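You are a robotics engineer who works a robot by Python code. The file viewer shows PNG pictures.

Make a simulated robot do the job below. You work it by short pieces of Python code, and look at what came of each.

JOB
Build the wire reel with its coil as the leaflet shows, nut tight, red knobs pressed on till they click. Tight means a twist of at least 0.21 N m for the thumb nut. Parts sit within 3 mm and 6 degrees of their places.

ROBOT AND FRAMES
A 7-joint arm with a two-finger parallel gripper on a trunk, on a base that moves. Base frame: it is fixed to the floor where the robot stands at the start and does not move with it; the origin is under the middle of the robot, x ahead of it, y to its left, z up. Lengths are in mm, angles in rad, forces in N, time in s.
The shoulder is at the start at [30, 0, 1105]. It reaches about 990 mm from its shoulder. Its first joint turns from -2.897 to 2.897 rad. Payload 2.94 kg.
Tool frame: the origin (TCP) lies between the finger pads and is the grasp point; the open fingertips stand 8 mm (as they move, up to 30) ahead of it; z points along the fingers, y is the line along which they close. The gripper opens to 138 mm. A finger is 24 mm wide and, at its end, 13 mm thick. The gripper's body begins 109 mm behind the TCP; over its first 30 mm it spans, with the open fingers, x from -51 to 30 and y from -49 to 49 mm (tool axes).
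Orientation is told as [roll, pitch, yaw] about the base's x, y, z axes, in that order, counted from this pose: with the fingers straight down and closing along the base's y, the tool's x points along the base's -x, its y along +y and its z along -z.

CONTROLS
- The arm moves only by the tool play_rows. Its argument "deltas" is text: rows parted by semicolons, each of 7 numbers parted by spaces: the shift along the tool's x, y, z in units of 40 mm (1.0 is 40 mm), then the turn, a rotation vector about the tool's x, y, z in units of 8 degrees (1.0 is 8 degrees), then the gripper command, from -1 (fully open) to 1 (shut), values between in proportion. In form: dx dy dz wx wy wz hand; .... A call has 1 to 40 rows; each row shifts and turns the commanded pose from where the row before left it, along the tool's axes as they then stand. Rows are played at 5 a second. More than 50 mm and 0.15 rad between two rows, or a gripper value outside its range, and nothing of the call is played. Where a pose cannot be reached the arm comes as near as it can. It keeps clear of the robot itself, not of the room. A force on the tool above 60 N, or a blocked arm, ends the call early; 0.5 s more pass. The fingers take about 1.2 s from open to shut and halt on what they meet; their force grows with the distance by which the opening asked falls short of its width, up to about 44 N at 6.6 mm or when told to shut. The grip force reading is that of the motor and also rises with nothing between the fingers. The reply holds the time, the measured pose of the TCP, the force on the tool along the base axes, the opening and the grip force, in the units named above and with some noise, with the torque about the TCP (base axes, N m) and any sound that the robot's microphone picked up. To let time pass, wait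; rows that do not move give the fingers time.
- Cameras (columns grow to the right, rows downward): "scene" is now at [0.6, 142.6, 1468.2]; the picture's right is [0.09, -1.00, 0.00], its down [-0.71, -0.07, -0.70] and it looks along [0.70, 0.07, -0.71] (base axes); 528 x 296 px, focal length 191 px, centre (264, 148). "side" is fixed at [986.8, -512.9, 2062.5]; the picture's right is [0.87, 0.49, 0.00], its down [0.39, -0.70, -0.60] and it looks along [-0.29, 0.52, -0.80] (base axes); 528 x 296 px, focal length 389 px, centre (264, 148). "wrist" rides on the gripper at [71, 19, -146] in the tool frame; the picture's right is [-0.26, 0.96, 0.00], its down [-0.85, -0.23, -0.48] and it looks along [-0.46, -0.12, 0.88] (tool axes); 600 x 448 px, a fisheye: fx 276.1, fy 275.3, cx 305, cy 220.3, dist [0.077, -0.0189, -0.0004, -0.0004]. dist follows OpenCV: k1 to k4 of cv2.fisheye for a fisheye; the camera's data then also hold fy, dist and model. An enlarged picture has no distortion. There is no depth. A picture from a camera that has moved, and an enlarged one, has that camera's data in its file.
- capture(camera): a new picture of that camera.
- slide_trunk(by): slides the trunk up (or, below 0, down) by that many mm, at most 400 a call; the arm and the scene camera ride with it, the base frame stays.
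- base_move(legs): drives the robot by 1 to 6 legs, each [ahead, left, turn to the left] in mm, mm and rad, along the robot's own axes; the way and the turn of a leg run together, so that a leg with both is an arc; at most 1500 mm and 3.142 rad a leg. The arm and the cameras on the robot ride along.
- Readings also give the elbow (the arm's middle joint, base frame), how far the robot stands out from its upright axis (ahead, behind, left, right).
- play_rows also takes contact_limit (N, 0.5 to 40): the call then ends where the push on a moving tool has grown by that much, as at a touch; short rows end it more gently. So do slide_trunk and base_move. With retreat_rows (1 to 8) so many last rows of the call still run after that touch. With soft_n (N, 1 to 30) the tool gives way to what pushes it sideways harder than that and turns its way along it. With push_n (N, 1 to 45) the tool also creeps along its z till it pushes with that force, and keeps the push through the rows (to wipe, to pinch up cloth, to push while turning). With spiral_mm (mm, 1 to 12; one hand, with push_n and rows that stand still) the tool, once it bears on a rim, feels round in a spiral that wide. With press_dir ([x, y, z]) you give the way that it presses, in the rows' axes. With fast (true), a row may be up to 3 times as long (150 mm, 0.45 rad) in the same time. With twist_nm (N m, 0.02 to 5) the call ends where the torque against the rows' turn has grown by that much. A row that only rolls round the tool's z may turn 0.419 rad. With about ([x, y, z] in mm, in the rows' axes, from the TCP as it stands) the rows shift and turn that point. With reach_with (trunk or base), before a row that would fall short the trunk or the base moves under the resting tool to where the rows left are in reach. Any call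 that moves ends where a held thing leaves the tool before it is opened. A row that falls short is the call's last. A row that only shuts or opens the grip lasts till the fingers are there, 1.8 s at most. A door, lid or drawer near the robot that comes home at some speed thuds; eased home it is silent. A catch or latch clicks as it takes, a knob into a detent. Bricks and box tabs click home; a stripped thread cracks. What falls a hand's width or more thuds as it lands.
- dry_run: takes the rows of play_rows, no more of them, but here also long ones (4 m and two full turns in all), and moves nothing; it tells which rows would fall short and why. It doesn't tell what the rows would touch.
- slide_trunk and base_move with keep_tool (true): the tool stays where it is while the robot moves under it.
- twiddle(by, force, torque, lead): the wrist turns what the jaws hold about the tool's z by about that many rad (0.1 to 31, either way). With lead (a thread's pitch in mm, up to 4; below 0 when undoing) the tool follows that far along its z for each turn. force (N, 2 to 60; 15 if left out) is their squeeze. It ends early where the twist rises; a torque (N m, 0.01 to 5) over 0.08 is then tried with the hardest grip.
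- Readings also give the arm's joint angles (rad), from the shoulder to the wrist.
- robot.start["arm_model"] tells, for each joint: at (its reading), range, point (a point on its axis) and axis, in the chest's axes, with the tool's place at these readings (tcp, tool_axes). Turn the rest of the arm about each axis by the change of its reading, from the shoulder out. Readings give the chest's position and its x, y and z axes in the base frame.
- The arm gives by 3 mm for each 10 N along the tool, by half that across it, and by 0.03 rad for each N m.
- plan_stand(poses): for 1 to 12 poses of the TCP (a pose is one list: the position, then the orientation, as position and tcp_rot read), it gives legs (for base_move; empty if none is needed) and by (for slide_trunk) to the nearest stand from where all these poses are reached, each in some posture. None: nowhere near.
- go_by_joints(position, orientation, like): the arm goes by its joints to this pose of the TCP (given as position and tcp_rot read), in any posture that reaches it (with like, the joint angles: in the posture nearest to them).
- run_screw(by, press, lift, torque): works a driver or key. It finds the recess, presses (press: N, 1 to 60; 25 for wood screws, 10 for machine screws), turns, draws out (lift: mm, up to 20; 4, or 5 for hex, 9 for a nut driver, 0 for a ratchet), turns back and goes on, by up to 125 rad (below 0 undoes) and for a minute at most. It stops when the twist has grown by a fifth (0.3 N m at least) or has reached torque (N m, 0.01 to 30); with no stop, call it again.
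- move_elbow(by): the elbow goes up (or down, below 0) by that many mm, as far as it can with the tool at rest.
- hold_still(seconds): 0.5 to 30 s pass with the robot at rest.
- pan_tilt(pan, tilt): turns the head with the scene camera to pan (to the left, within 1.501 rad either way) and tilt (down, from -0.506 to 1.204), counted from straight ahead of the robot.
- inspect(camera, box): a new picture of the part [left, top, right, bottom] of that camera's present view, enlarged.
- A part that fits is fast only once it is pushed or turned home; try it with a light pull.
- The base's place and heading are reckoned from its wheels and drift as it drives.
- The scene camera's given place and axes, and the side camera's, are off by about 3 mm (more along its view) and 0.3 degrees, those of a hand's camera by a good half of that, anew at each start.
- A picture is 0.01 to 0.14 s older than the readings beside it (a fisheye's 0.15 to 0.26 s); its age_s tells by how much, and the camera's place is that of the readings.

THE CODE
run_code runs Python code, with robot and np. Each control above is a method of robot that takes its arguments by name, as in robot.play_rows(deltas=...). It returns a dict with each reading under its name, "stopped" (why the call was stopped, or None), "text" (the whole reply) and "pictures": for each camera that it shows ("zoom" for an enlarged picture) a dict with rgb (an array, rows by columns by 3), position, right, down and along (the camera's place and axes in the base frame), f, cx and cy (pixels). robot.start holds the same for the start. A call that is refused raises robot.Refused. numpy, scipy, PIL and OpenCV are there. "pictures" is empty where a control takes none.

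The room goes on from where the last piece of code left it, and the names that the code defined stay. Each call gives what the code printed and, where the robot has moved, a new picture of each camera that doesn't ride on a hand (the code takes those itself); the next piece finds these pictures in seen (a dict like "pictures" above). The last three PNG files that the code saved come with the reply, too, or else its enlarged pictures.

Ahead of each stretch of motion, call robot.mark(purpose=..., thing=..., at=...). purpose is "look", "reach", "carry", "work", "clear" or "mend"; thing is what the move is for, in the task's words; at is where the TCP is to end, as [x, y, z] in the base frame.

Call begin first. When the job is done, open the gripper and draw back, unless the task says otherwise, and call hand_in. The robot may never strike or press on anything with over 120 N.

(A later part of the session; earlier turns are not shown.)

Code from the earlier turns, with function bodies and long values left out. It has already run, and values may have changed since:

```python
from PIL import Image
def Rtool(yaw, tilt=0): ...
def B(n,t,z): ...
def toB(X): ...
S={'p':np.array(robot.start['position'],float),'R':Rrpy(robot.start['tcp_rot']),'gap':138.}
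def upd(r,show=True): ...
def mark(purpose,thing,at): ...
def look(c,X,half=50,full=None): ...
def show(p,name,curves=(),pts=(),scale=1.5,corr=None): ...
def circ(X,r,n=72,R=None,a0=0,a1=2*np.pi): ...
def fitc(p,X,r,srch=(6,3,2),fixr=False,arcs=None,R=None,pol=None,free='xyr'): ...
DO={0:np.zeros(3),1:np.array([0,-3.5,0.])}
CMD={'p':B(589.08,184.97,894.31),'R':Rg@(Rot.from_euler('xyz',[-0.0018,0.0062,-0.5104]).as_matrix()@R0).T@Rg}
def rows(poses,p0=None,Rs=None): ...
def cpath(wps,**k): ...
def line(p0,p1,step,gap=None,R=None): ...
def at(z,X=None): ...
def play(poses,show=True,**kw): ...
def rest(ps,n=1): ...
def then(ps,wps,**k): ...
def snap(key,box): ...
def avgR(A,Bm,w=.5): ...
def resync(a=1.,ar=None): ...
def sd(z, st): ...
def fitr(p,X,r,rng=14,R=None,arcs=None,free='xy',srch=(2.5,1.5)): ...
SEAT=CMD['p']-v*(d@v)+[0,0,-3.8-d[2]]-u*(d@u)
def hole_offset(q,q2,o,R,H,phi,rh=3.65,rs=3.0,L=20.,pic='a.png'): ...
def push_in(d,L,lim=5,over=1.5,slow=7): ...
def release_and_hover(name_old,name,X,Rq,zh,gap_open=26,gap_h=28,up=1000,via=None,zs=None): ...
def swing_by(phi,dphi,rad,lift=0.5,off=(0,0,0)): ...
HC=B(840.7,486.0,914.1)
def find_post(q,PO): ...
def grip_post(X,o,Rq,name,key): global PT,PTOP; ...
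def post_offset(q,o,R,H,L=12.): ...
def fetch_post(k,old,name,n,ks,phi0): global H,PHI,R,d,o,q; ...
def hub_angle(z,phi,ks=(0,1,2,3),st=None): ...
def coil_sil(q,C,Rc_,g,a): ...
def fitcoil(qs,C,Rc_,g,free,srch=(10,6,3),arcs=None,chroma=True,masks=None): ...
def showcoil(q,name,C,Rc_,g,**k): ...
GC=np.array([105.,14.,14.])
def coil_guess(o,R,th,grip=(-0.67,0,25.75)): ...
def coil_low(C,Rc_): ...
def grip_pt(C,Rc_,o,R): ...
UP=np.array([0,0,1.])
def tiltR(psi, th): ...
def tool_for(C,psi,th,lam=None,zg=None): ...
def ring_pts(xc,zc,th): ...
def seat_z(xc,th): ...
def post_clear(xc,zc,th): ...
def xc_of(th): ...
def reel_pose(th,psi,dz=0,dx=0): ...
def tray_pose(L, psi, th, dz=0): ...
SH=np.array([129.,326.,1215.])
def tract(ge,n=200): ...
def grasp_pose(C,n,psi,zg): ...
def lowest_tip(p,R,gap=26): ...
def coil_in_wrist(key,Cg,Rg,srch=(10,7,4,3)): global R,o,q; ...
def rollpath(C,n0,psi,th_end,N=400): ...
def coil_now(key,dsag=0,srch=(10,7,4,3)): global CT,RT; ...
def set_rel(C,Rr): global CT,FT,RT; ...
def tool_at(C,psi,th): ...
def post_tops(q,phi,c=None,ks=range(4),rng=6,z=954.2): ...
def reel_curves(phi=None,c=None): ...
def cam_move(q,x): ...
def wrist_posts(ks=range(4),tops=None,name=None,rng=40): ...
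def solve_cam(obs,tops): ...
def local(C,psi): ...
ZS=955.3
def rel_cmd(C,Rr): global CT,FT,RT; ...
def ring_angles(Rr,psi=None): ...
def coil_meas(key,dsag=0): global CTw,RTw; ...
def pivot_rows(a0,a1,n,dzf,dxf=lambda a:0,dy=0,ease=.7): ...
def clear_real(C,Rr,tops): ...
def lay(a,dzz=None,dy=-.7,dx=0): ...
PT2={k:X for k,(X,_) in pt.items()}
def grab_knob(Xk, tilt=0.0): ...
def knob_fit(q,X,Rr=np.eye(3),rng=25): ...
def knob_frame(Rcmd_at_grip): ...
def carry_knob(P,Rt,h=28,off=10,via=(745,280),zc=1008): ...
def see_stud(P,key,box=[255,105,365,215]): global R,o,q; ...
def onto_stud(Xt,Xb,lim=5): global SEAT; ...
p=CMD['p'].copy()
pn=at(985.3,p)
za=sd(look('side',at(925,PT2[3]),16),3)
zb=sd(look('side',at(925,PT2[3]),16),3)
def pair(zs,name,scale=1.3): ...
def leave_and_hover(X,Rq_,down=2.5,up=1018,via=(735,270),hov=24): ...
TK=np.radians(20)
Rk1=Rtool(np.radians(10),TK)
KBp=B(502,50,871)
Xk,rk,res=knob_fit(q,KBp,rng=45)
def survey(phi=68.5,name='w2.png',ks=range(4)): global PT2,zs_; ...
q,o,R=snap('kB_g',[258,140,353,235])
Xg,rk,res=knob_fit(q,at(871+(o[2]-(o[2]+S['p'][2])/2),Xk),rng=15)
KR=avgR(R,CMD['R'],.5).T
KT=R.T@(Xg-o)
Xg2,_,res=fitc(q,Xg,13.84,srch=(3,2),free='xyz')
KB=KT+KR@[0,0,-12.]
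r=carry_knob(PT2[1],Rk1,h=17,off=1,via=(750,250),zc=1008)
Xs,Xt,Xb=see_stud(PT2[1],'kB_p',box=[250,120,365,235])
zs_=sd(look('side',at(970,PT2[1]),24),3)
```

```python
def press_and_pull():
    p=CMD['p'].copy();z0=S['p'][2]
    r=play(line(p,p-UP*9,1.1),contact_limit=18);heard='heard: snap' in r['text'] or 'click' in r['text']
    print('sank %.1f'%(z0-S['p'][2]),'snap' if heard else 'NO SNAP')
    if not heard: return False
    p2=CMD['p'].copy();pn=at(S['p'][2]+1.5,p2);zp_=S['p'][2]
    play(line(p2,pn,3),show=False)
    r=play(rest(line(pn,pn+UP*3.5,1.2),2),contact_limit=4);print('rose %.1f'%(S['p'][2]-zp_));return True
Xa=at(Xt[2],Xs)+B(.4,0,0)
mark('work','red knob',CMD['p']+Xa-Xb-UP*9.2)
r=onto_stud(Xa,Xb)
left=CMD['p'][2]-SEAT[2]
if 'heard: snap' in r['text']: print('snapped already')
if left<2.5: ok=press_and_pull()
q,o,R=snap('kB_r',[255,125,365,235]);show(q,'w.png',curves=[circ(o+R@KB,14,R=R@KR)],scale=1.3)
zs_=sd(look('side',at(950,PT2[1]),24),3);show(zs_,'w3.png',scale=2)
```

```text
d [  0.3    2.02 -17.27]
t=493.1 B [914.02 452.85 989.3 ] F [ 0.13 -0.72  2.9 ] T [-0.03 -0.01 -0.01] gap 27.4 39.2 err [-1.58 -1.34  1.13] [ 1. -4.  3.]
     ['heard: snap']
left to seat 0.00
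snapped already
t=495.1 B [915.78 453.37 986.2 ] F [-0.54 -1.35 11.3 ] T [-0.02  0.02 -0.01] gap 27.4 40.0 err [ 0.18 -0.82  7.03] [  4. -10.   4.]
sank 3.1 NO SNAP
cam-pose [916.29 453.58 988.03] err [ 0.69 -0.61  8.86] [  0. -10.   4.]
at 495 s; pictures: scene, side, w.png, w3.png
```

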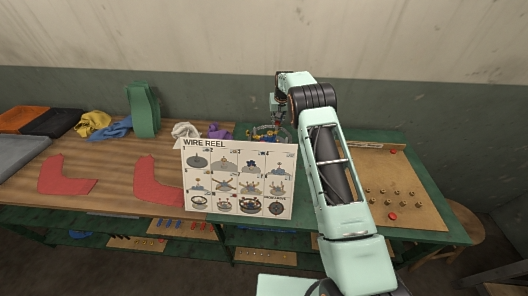

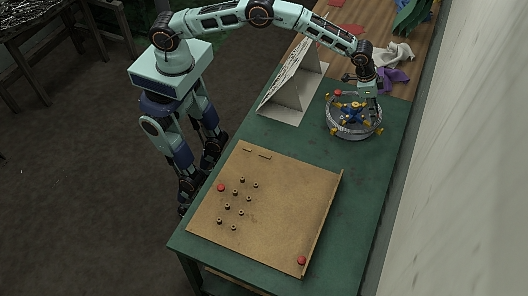

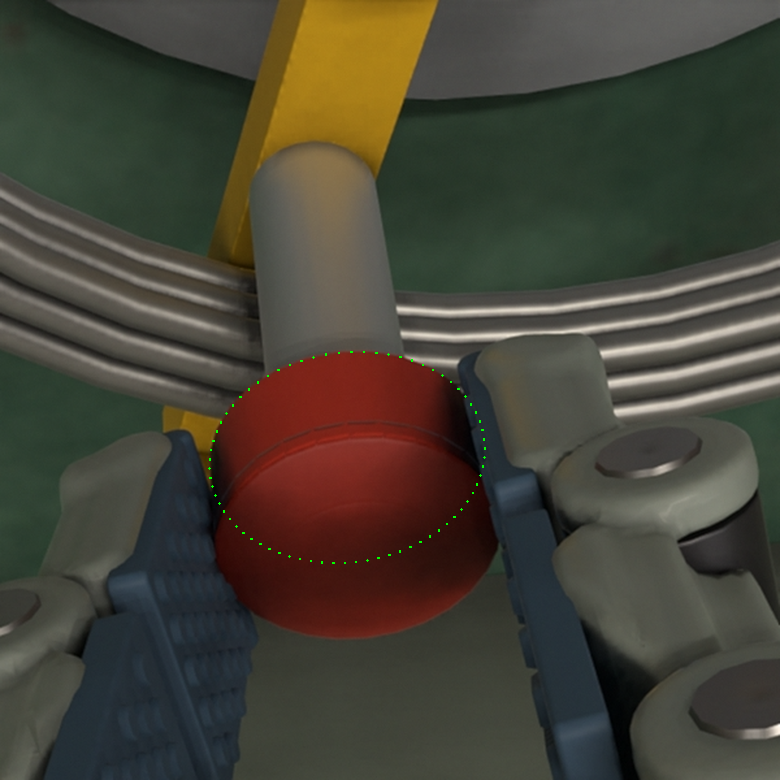

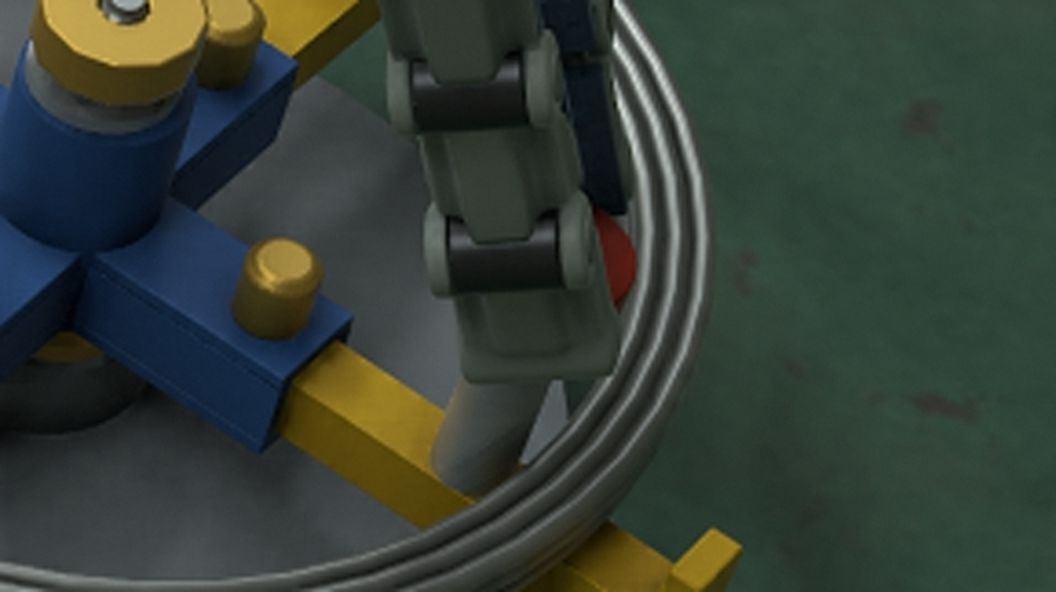

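```python
def light_pull(shift=np.zeros(3)):
    p2=CMD['p'].copy();zp_=S['p'][2];pn=at(zp_+1.8,p2)+shift
    play(line(p2,pn,3),show=False)
    r=play(rest(line(pn,pn+UP*3.5,1.2),2),contact_limit=4);print('rose %.1f'%(S['p'][2]-zp_));return r
za=sd(look('side',at(935,PT2[1]),16),3)
r=light_pull(B(-.7,.3,0))
zb=sd(look('side',at(935,PT2[1]),16),3);pair([za,zb],'w3.png')
q,o,R=snap('kB_r2',[255,125,365,235]);show(q,'w.png',curves=[circ(o+R@KB,14,R=R@KR)],scale=1.3)
```

```text
t=497.1 B [915.21 454.74 990.8 ] F [ 0.78 -1.19 -0.9 ] T [-0.05 -0.02  0.01] gap 27.4 39.7 err [ 0.31  0.25 -0.7 ] [ 0. -2.  4.]
     ['mean force: [0.63, -1.25, -1.59]']
rose 4.6
cam-pose [913.84 454.78 990.65] err [-1.06  0.28 -0.85] [-3. -3.  3.]
at 497 s; pictures: scene, side, w3.png, w.png
```

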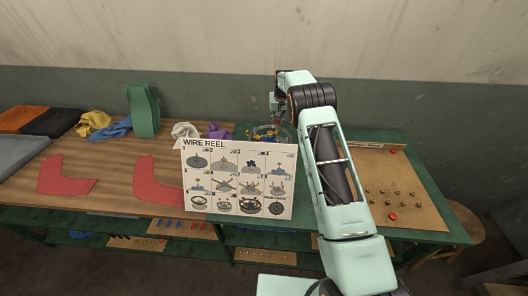

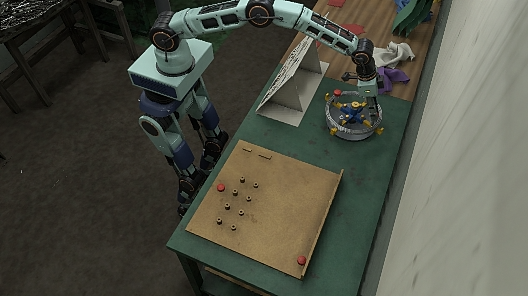

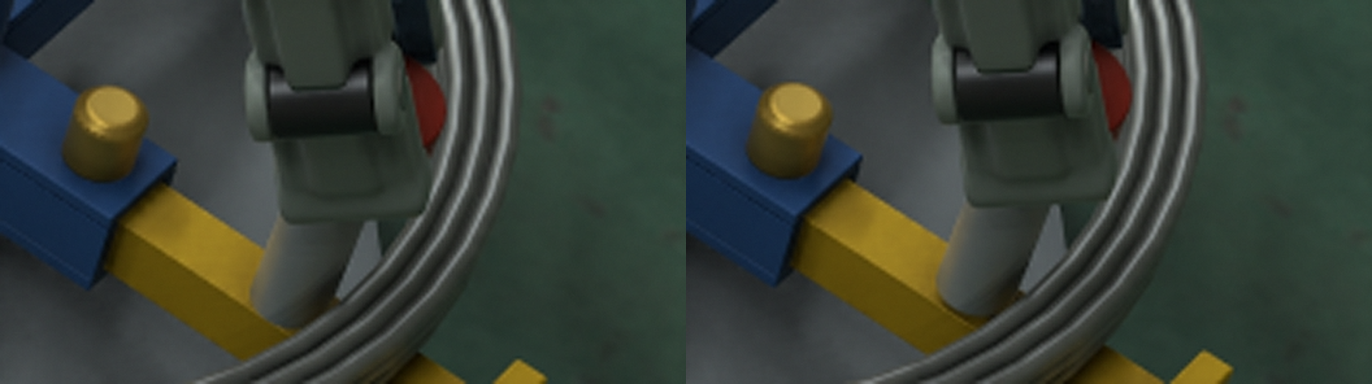

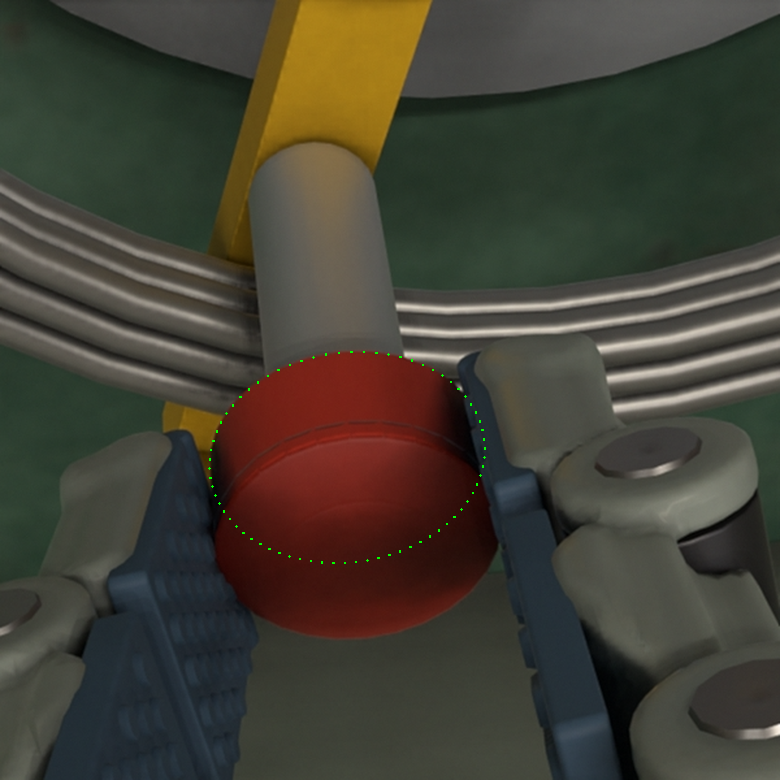

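```python
Rk2=Rtool(np.radians(18),TK);KCp=B(502.4,-8.7,871)
r=leave_and_hover(KCp,Rk2,down=3.5,up=1022,via=(745,250))
q,o,R=snap('kC',[255,135,355,235])
Xk,rk,res=knob_fit(q,KCp,rng=45);print('kC',toB(Xk),rk,res)
show(q,'w.png',curves=[circ(Xk,rk),circ(at(858.9,Xk),14)],pts=[o+R@[0,0,30.4]],scale=1.3)
survey(69.5,ks=[0,2])
```

```text
t=503.5 B [493.27 -13.3  915.6 ] F [0.  0.  0.6] T [-0.02  0.02 -0.02] gap 40.9 0.1 err [-0.14 -1.68 -0.77] [ 2.  3. -2.]
     ['mean force: [-0.08, 0.03, -0.3]']
cam-pose [492.91 -14.04 915.75] err [-0.5  -2.42 -0.62] [ 0.  4. -2.]
kC [502.81  -9.74 871.  ] 13.76668866326542 0.5177534444959939
coil [840.93 486.49 915.8 ] 0.4171072203981002
0 [810.31 403.86 955.3 ] 0.12 r 87.6 phi 69.7
2 [872.24 567.12 955.3 ] 0.14 r 87.0 phi 68.8
at 504 s; pictures: scene, side, w.png, w2.png
```

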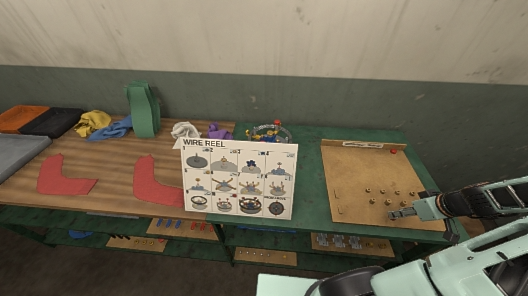

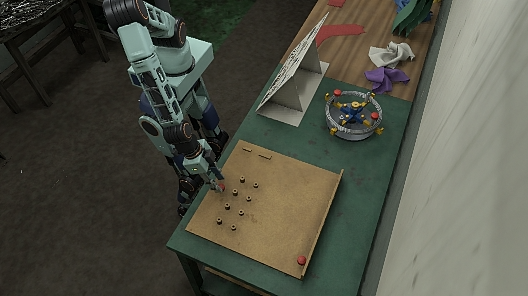

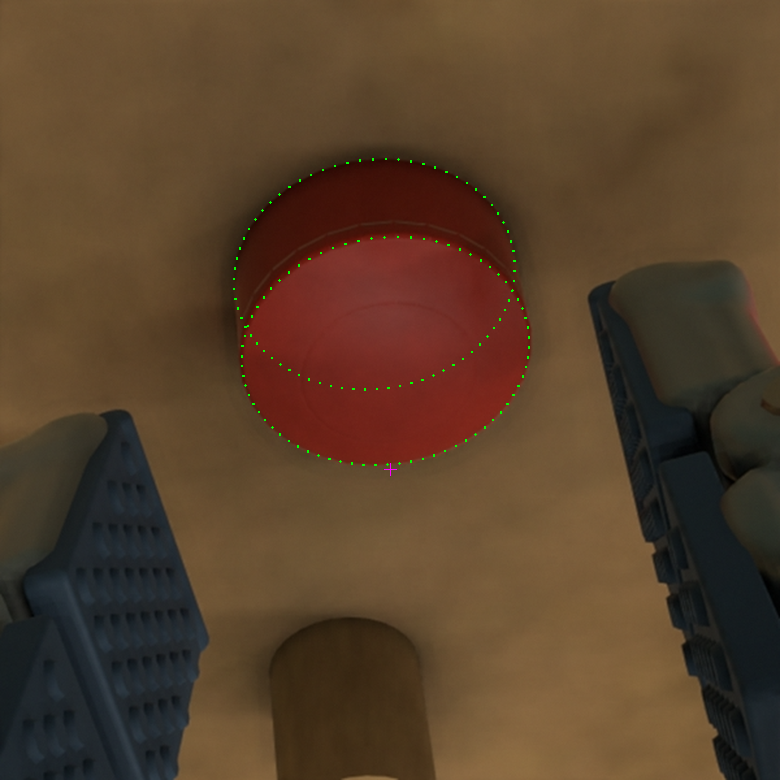

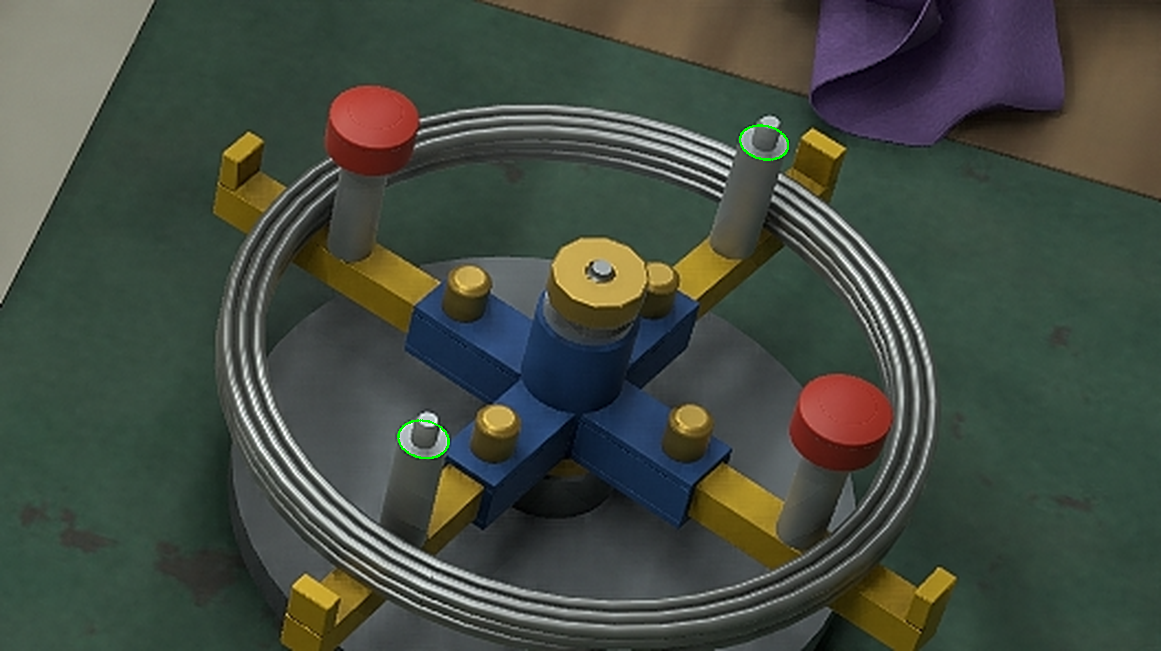

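```python
def take_knob(Xk,key,tilt):
    global q,o,R,KR,KB
    r=grab_knob(Xk,tilt)
    q,o,R=snap(key,[258,140,353,235])
    Xg,rk,res=knob_fit(q,at(871+(o[2]-S['p'][2])/2,Xk),rng=15);KR=avgR(R,CMD['R'],.5).T
    KT=R.T@(Xg-o);print('knob top in tool',KT,rk,res);KB=KT+KR@[0,0,-12.]
    show(q,'w2.png',curves=[circ(Xg,rk),circ(Xg-12*UP,14)],scale=1.2)
    assert r['grasp_force']>25 and 26<r['finger_gap']<29
take_knob(Xk,'kC_g',TK)
r=carry_knob(PT2[2],Rk2,h=19,off=2,via=(765,250),zc=1012)
Xs,Xt,Xb=see_stud(PT2[2],'kC_p',box=[250,120,365,235])
zs_=sd(look('side',at(970,PT2[2]),24),3);show(zs_,'w3.png',curves=[circ(Xs,7.5),circ(Xb,14),circ(Xb+12*UP,14)],scale=2)
```

```text
d [  0.9    1.37 -23.28]
t=507.1 B [494.74 -10.74 891.9 ] F [ 0.2  -0.02  0.8 ] T [ 0.02 -0.01 -0.01] gap 27.2 39.8 err [ 0.42 -0.49 -1.2 ] [ 2.  3. -2.]
     ['mean force: [0.17, 0.15, -0.23]']
cam-pose [495.51 -11.66 891.75] err [ 1.2  -1.41 -1.35] [ 0.  2. -3.]
knob top in tool [-0.44  0.06 22.3 ] 13.677720621907273 0.4266580968925733
21 lowest over reel 983.4161107823529
t=511.9 B [ 867.21  564.24 1016.9 ] F [-0.83 -0.22 -0.1 ] T [-0.01  0.01  0.01] gap 27.2 39.8 err [ 0.72 -0.96  0.59] [ 3. -2. -1.]
     ['mean force: [0.22, 0.03, 0.09]']
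cam-pose [ 867.83  562.81 1016.55] err [ 1.34 -2.39  0.24] [ 1. -1. -4.]
shoulder [873.96 566.5  955.3 ] r 7.50 res 0.23 stud top [873.81 566.61 964.5 ] r 2.78 res 0.24 | knob top in tool [-0.39  0.08 22.29] r 13.70 res 0.26
at 512 s; pictures: scene, side, w2.png, w.png, w3.png
```

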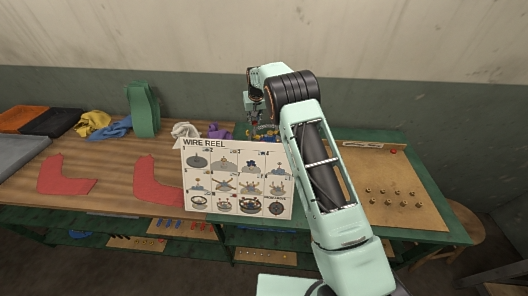

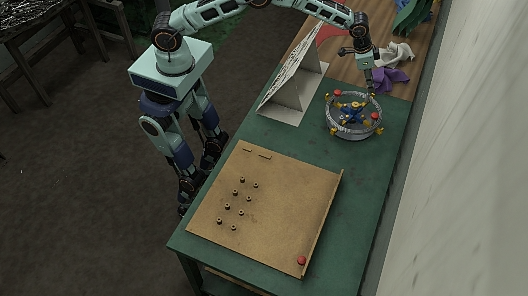

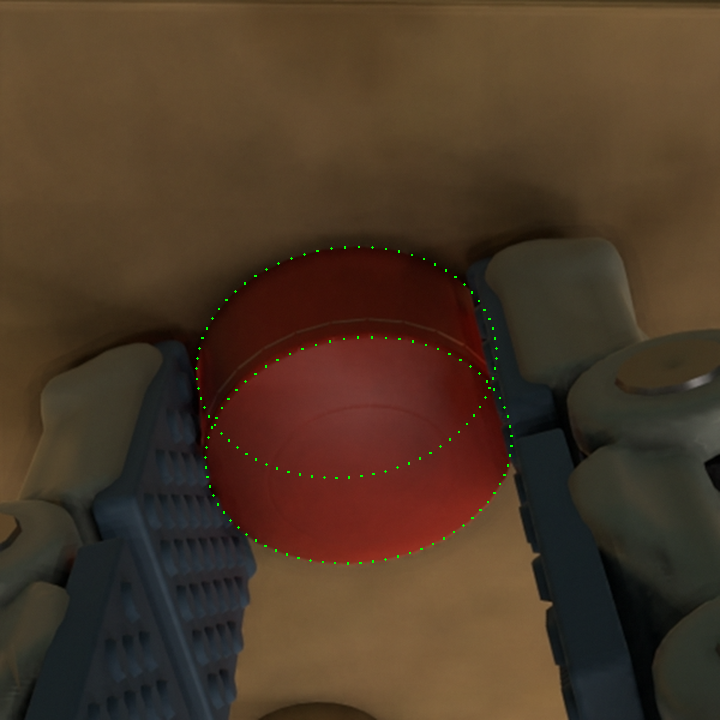

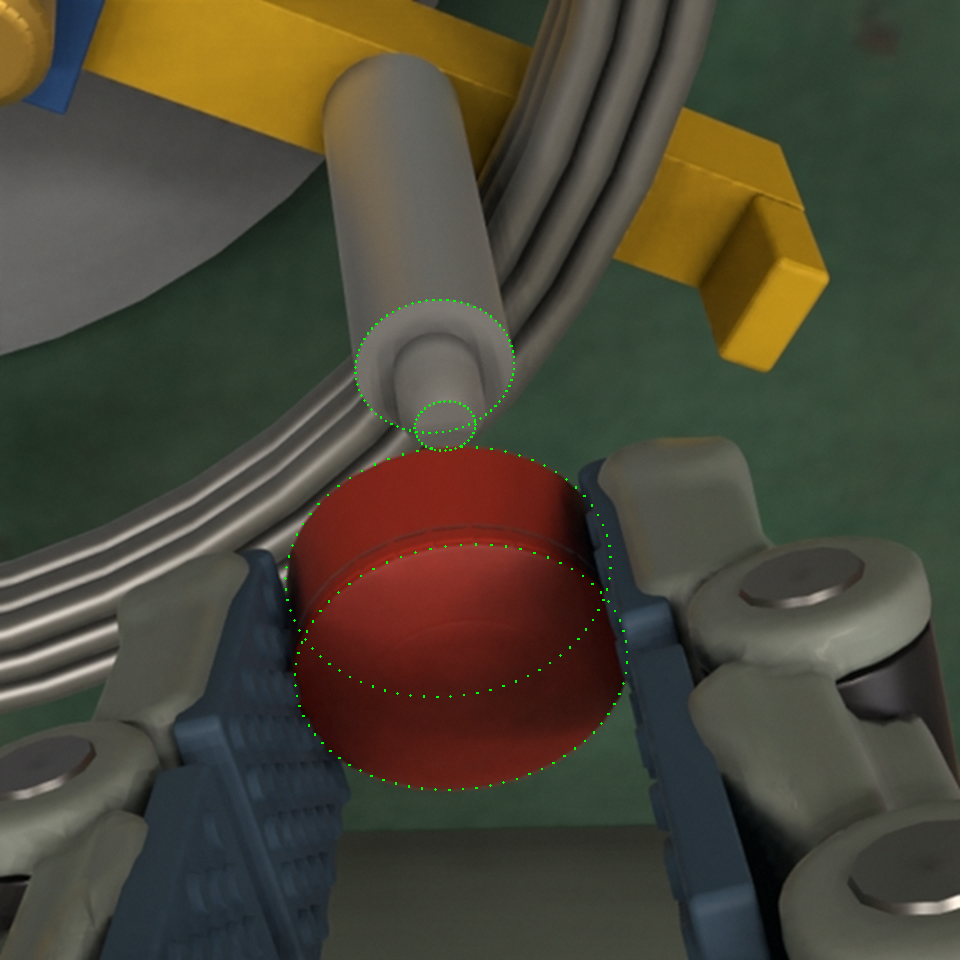

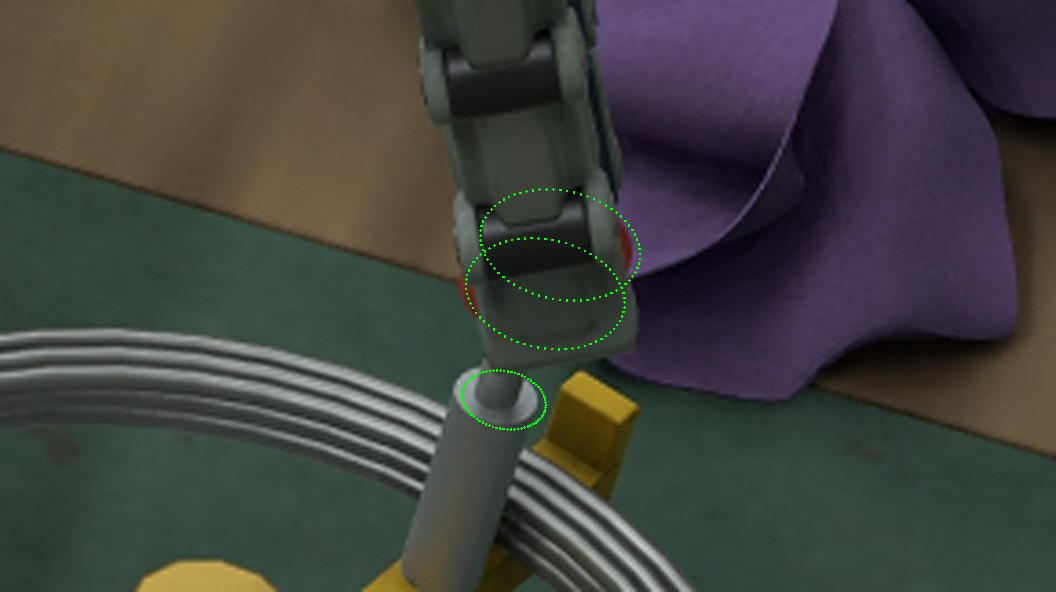

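```python
def fit_knob_on(Xa,Xb,key):
    global q,o,R
    mark('work','red knob',CMD['p']+Xa-Xb-UP*9.2)
    r=onto_stud(Xa,Xb);left=CMD['p'][2]-SEAT[2];snap_='heard: snap' in r['text']
    if left>2.5 and not snap_: print('stopped early');return False
    p=CMD['p'].copy();z0=S['p'][2]
    r=play(line(p,p-UP*(5.5 if snap_ else 9),1.1),contact_limit=18);snap_=snap_ or 'heard: snap' in r['text']
    print('sank %.1f'%(z0-S['p'][2]),'snap' if snap_ else 'NO SNAP')
    qa_,_,_=snap(key,[255,125,365,235])
    if snap_:
        light_pull();q,o,R=snap(key+'2',[255,125,365,235]);pair([qa_,q],'w.png',1.3)
    else: show(qa_,'w.png')
    return snap_
print(fit_knob_on(Xt,Xb,'kC_r'))
# the last knob, from the side camera
zk=sd(look('side',B(858,-144,871),14),3);Xd,rd,res=knob_fit(zk,B(858,-144,871),rng=14);print('kD',toB(Xd),rd,res)
show(zk,'w2.png',curves=[circ(Xd,rd)]+[np.array([B(n_,t_,z_) for t_ in np.arange(-200,-90,3)]) for n_,z_ in[(878,900),(878,858.9)]],scale=2)
```

```text
d [ -1.66   1.27 -19.25]
t=515.0 B [864.23 566.55 988.8 ] F [-0.24 -0.38  1.6 ] T [-0.03 -0.01 -0.01] gap 27.2 40.1 err [-0.61  0.08  0.94] [ 3. -2. -1.]
left to seat 0.00
t=517.0 B [864.75 567.7  986.2 ] F [-1.2   0.02 11.5 ] T [-0.09  0.05 -0.07] gap 27.2 39.7 err [-0.09  1.24  7.34] [ 3. -9. -3.]
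     ['heard: snap']
sank 2.6 snap
cam-pose [865.59 565.87 986.49] err [ 0.76 -0.59  7.63] [-0. -9. -6.]
t=519.3 B [863.91 564.37 991.2 ] F [-0.44 -1.36 -1.5 ] T [-0.12  0.02 -0.01] gap 27.2 40.1 err [-0.93 -2.09 -0.3 ] [-2. -1. -2.]
     ['mean force: [0.51, -1.14, -1.19]']
rose 5.0
cam-pose [864.98 565.3  990.99] err [ 0.15 -1.16 -0.51] [-3. -2. -4.]
True
kD [ 861.59 -144.87  871.  ] 13.831719895062392 0.22121167206421466
at 519 s; pictures: scene, side, w.png, w2.png
```

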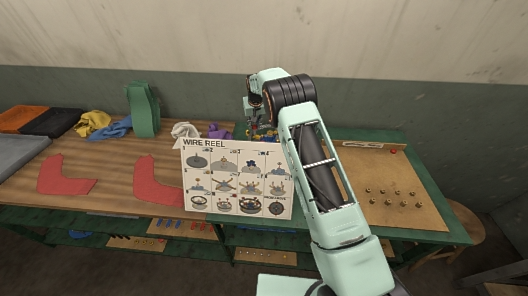

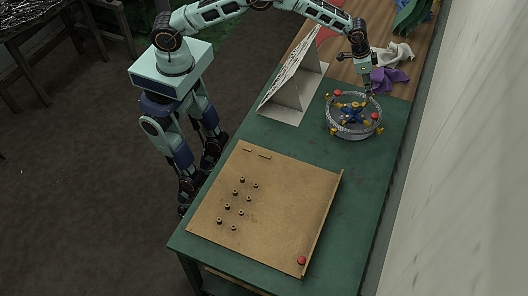

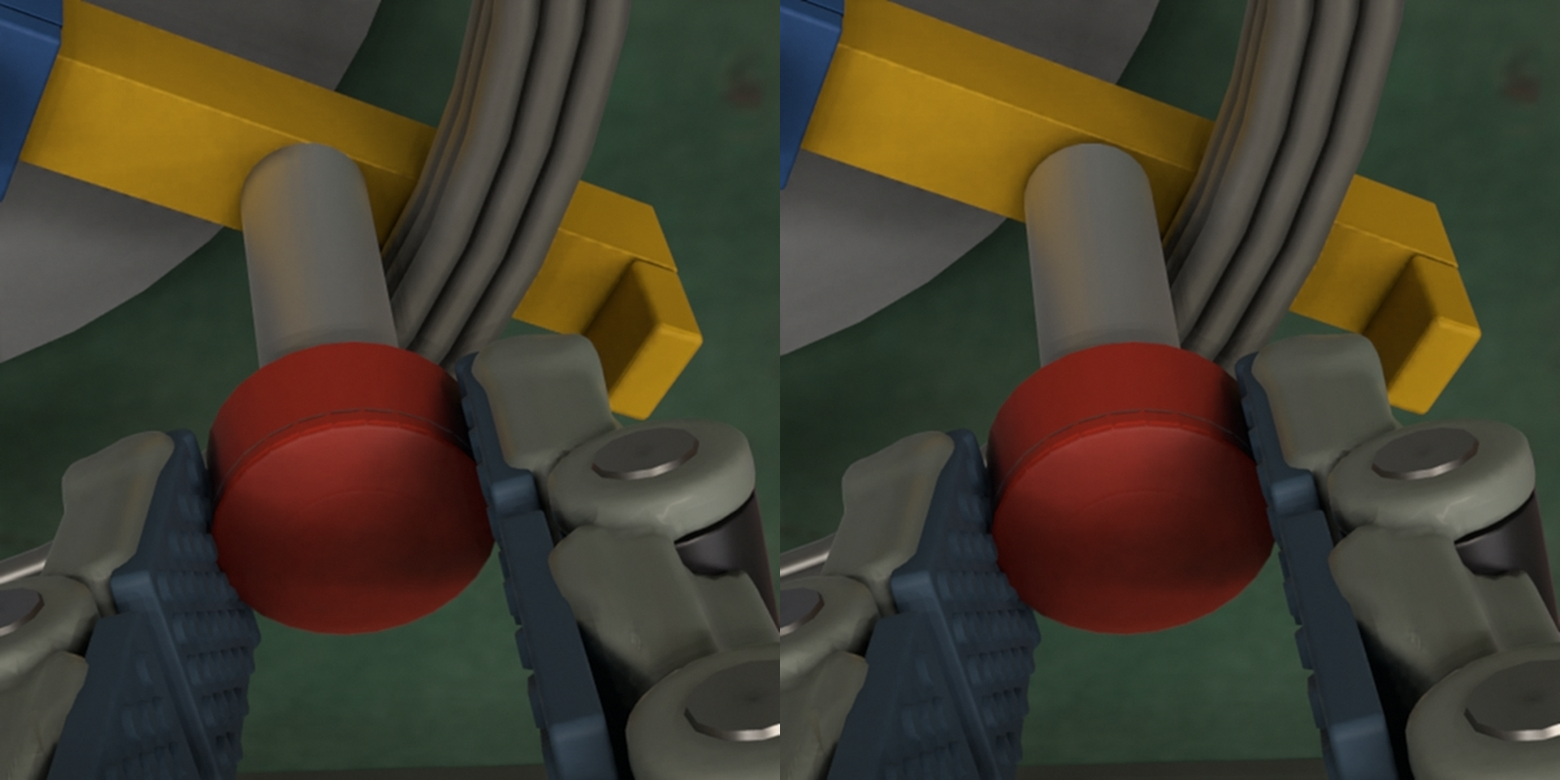

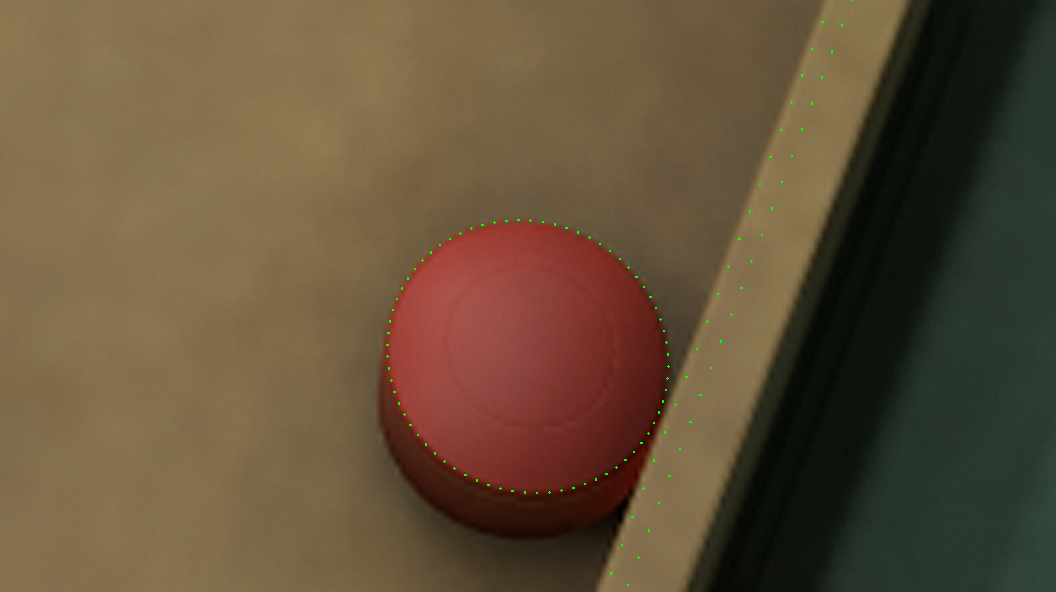

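```python
p=CMD['p'].copy();R_=CMD['R'];mark('clear','red knob',at(1024,p));p1=p-UP*3.5
ps=[(p1,R_,18),(p1,R_,28),(p1,R_,34),(p1+UP*1,R_,40)]
ps=then(ps,[(at(1024,p)-R_[:,2]*[1,1,0]*20,None,42)],v=150);r=play(ps)
ch0=np.array(r['chest position']);xy0=r['robot x, y, heading']
mark('reach','red knob',B(852,-145,893))
r=robot.base_move(legs=[[0,-140,0]]);upd(r)
ch1=np.array(r['chest position']);print(toB(ch1),toB(ch1-ch0),r['robot x, y, heading'],r['chest axes'][0])
ST=4;DO[4]=DO[3].copy();CMD['p']=CMD['p']+(ch1-ch0)*[1,1,0]
q,o,R=snap('after_base',[200,60,400,260]);resync(1.,.5)
zs_=sd(look('side',at(930,HC),46),3);show(zs_,'w2.png',scale=2.2);show(q,'w.png',scale=1.3)
```

```text
t=521.7 B [ 858.38  563.42 1024.1 ] F [ 0.32  0.17 -0.5 ] T [-0.02 -0.03 -0.03] gap 41.4 0.0 err [ 0.05 -0.93  0.1 ] [-1. -2. -2.]
t=523.8 B [ 860.02  425.86 1023.8 ] rot [-0.002, -0.351, 0.414] F [-0.43 -0.26  0.3 ] T [0.01 0.02 0.01] gap 41.4 0.1 | stop: None
[ 132.15  174.36 1214.9 ] [  -0.22 -135.07    1.2 ] [111.8, 188.0, 0.099] [0.9953, 0.0967, 0.0]
cam-pose [ 860.26  426.07 1023.62] err [ 2.15 -3.21 -0.38] [-3. -3. -3.]
at 524 s; pictures: scene, side, w2.png, w.png
```

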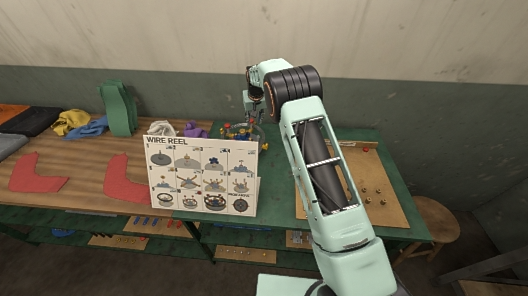

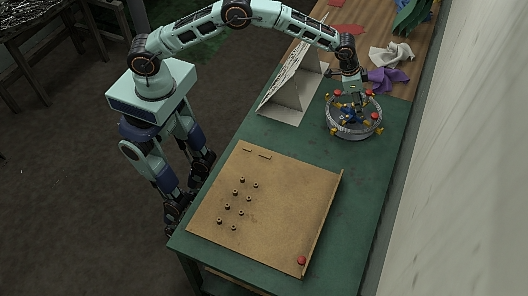

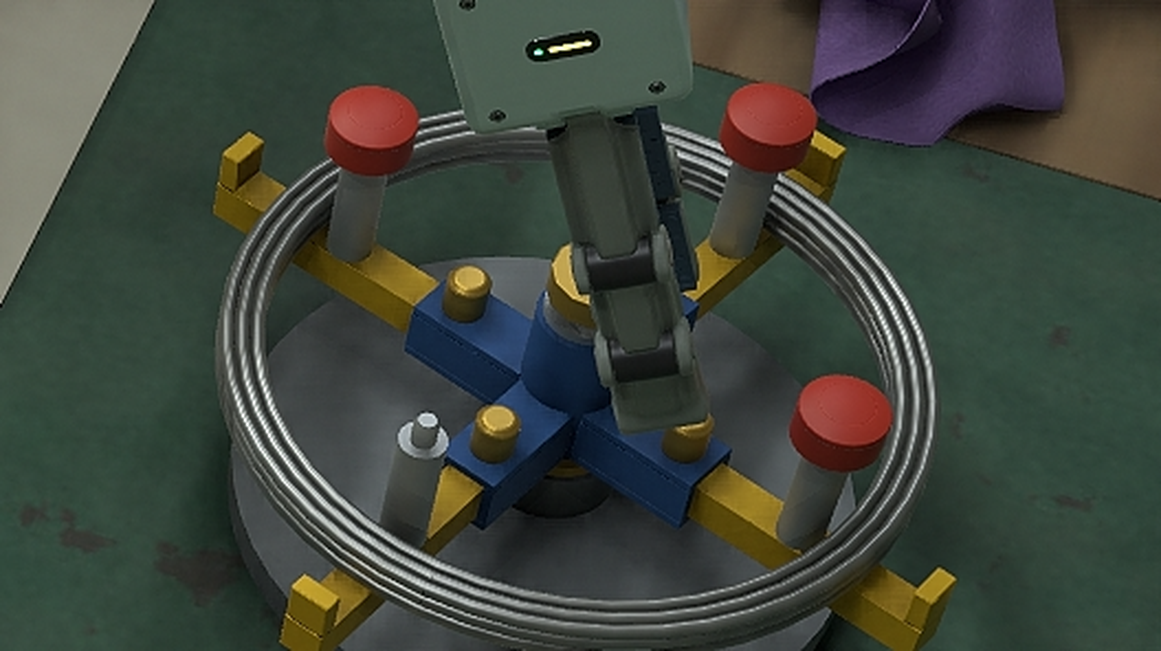

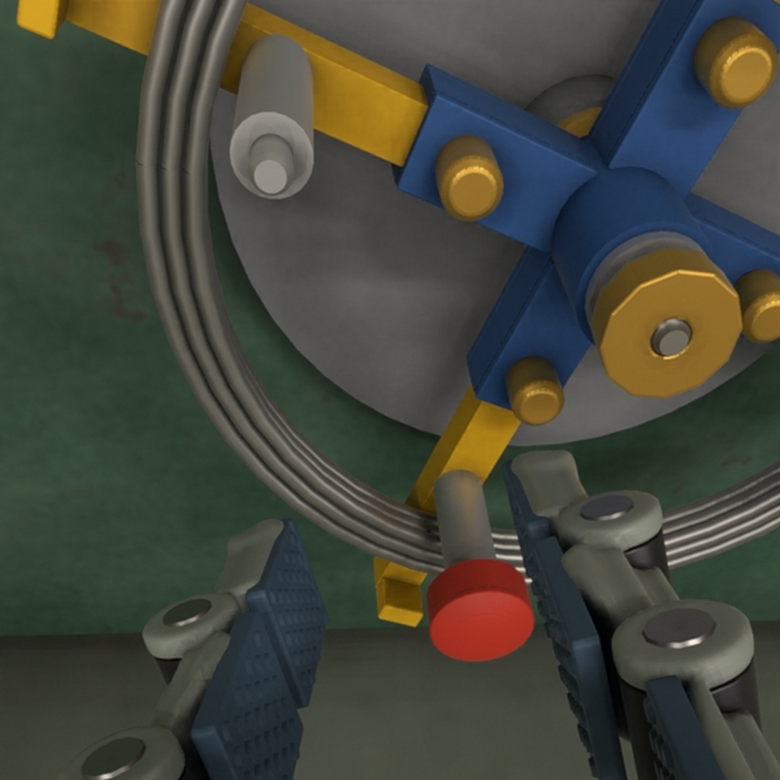

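```python
P0s=post_tops(zs_,np.radians(69.6),z=ZS,rng=8,ks=[0])[0][0]
P0w,_,res=fitr(q,P0s,7.5,30,srch=(4,2));off4=(P0w-P0s)*[1,1,0];print('post 0 side',toB(P0s),'wrist',toB(P0w),res)
KD=B(861.6,-144.9,871)+off4;Rk3=Rtool(0,TK);zt=Rk3[:,2]
def knob_goal(X,Rq_,back=0):
    zt=Rq_[:,2];tl=np.arccos(-zt[2]);tipc=X[2]-12+.8+12*np.sin(tl);mid=at(X[2]-4.5,X)+B(-back,0,0);return mid+zt*((mid[2]-tipc)/-zt[2])-zt*30.4
goal=knob_goal(KD,Rk3,1.);h=goal-zt*27
mark('reach','red knob',goal)
ps=cpath([(B(838,250,1015),avgR(CMD['R'],Rk3,.4),42),(h-zt*42+B(0,12,0),Rk3,42),(h,Rk3,42)],v=240)
t=robot.dry_run(deltas=rows(ps+[(goal,Rk3,42)]))['text'];assert 'every row' in t,t
r=play(rest(ps,3))
q,o,R=snap('kD',[250,135,360,245])
Xk,rk,res=knob_fit(q,KD,rng=45);print('kD',toB(Xk),rk,res)
nW=toB(Xk)[0]+15.7
show(q,'w.png',curves=[circ(Xk,rk),circ(at(858.9,Xk),14),np.array([B(nW,t_,858.9) for t_ in np.arange(-200,-90,2)])],pts=[o+R@[0,0,30.4]],scale=1.5)
```

```text
post 0 side [810.29 403.58 955.3 ] wrist [812.24 403.7  955.3 ] 0.12341969460602989
t=527.7 B [ 841.95 -145.23  917.6 ] F [ 0.1  -1.02 -0.1 ] T [ 0.01  0.01 -0.01] gap 41.4 0.0 err [-1.92 -0.46 -0.24] [ 3. -1. -1.]
     ['mean force: [0.08, 0.12, -0.3]']
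cam-pose [ 840.52 -145.72  917.94] err [-3.35 -0.94  0.1 ] [ 1. -3. -1.]
kD [ 860.9  -145.29  871.  ] 13.930539736469811 0.31190393307043707
at 528 s; pictures: scene, side, w.png
```

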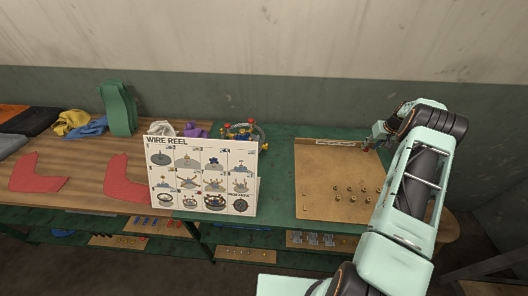

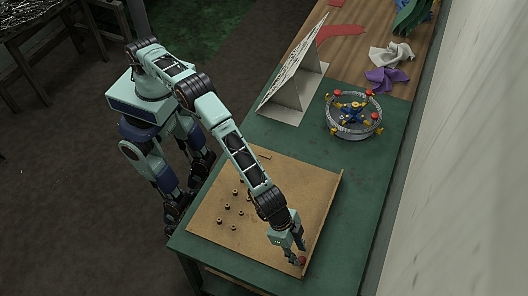

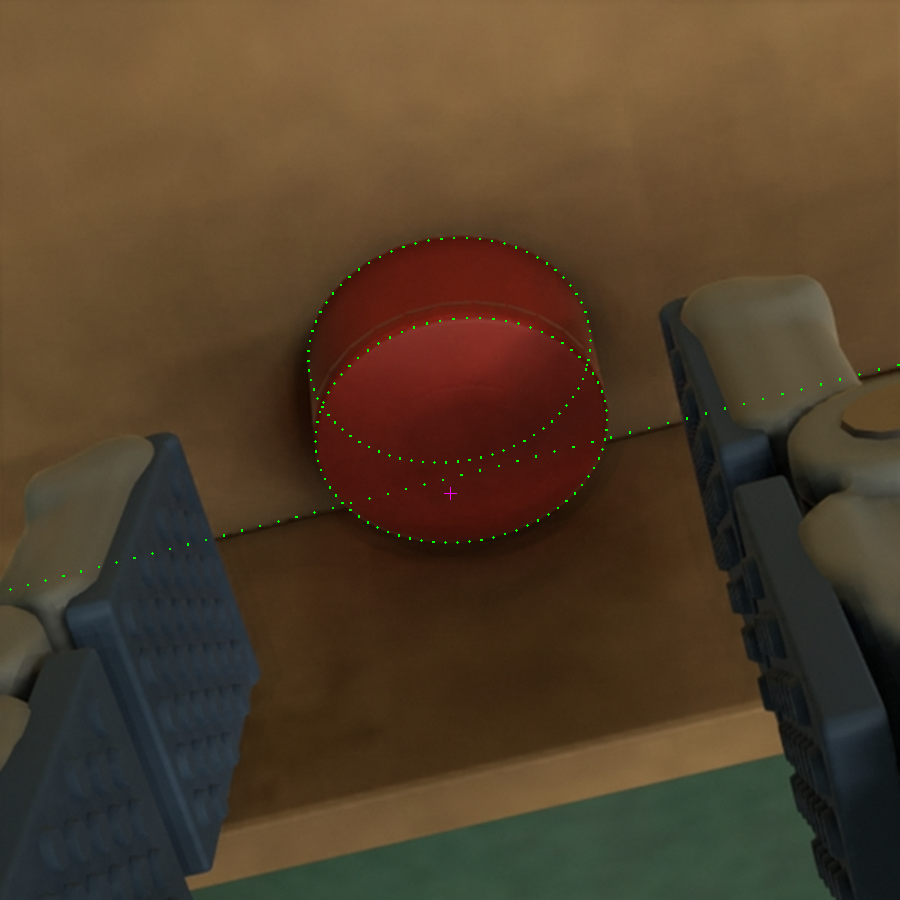

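```python
Xk2=Xk+B(-.4,0,.5);goal=knob_goal(Xk2,R,1.);d=goal-o;p=CMD['p'].copy();tgt=p+d;zt=CMD['R'][:,2];print(toB(d))
mark('reach','red knob',tgt)
ps=cpath([(tgt-zt*15,None,39),(tgt-zt*4,None,37)],v=60)+line(tgt-zt*4,tgt,1.5,gap=36)
r=play(ps,contact_limit=5)
r=play([(CMD['p'],CMD['R'],g) for g in (32,29,25,18,18,18)])
q,o,R=snap('kD_g',[258,140,353,235])
Xg,rk,res=knob_fit(q,at(871.3+(o[2]-S['p'][2])/2,Xk),rng=15);KR=avgR(R,CMD['R'],.5).T
KT=R.T@(Xg-o);print('knob top in tool',KT,rk,res);KB=KT+KR@[0,0,-12.]
show(q,'w2.png',curves=[circ(Xg,rk),circ(Xg-12*UP,14)],scale=1.2)
assert r['grasp_force']>25 and 26<r['finger_gap']<29
Rk4=Rtool(np.radians(22),TK);P=P0s+off4*.6
back=-(Rk4[:,0]*[1,1,0]);back/=np.linalg.norm(back)
seat=at(ZS,P)-Rk4@KB;hov=seat+UP*(9.2+19)+back*2;p=CMD['p'].copy()
mark('carry','red knob',seat)
ps=cpath([(p-zt*55,None,None),(B(815,150,1008),avgR(CMD['R'],Rk4,.7),None),(hov+UP*6+B(2,-45,0),Rk4,None),(hov,Rk4,None)],v=220,acc=400,blend=25)
t=robot.dry_run(deltas=rows(ps))['text'];assert 'every row' in t,t
print(len(ps),[np.round(toB(a+b@KB)).tolist() for a,b,_ in ps[:5]])
r=play(rest(ps,3))
Xs,Xt,Xb=see_stud(P,'kD_p',box=[250,120,365,235])
zs_=sd(look('side',at(970,P0s),24),3);show(zs_,'w3.png',curves=[circ(Xs,7.5),circ(Xb,14),circ(Xb+12*UP,14)],scale=2)
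```

```text
[  9.44   0.41 -24.97]
t=529.7 B [ 851.92 -144.03  894.8 ] F [ 0.01  0.1  -0.2 ] T [-0.03  0.01 -0.01] gap 35.6 0.0 err [-1.39  0.33  1.93] [ 3. -1. -1.]
t=531.2 B [ 852.02 -144.04  894.5 ] F [ 0.29 -1.13  0.4 ] T [ 0.04 -0.03  0.02] gap 27.3 39.1 err [-1.29  0.32  1.63] [ 3. -1. -1.]
     ['mean force: [-0.14, 0.18, -0.12]']
cam-pose [ 851.94 -144.41  893.67] err [-1.37 -0.04  0.79] [ 0. -1. -1.]
knob top in tool [-1.33 -0.07 24.75] 13.881448371135075 0.3082928456265029
17 [[860.0, -144.0, 865.0], [853.0, -144.0, 887.0], [844.0, -130.0, 912.0], [841.0, -89.0, 922.0], [838.0, -47.0, 931.0]]
t=535.3 B [ 801.43  401.14 1018.5 ] F [ 0.05 -0.51  0.1 ] T [0.02 0.01 0.02] gap 27.3 39.6 err [-2.86  0.31  0.2 ] [ 2. -2. -1.]
     ['mean force: [-0.05, 0.1, -0.36]']
cam-pose [ 802.9   401.75 1018.13] err [-1.39  0.92 -0.17] [ 1. -4. -3.]
shoulder [811.99 405.41 955.3 ] r 7.48 res 0.23 stud top [810.35 403.66 964.5 ] r 2.83 res 0.75 | knob top in tool [-1.26 -0.11 24.72] r 13.84 res 0.27
at 535 s; pictures: scene, side, w2.png, w.png, w3.png
```

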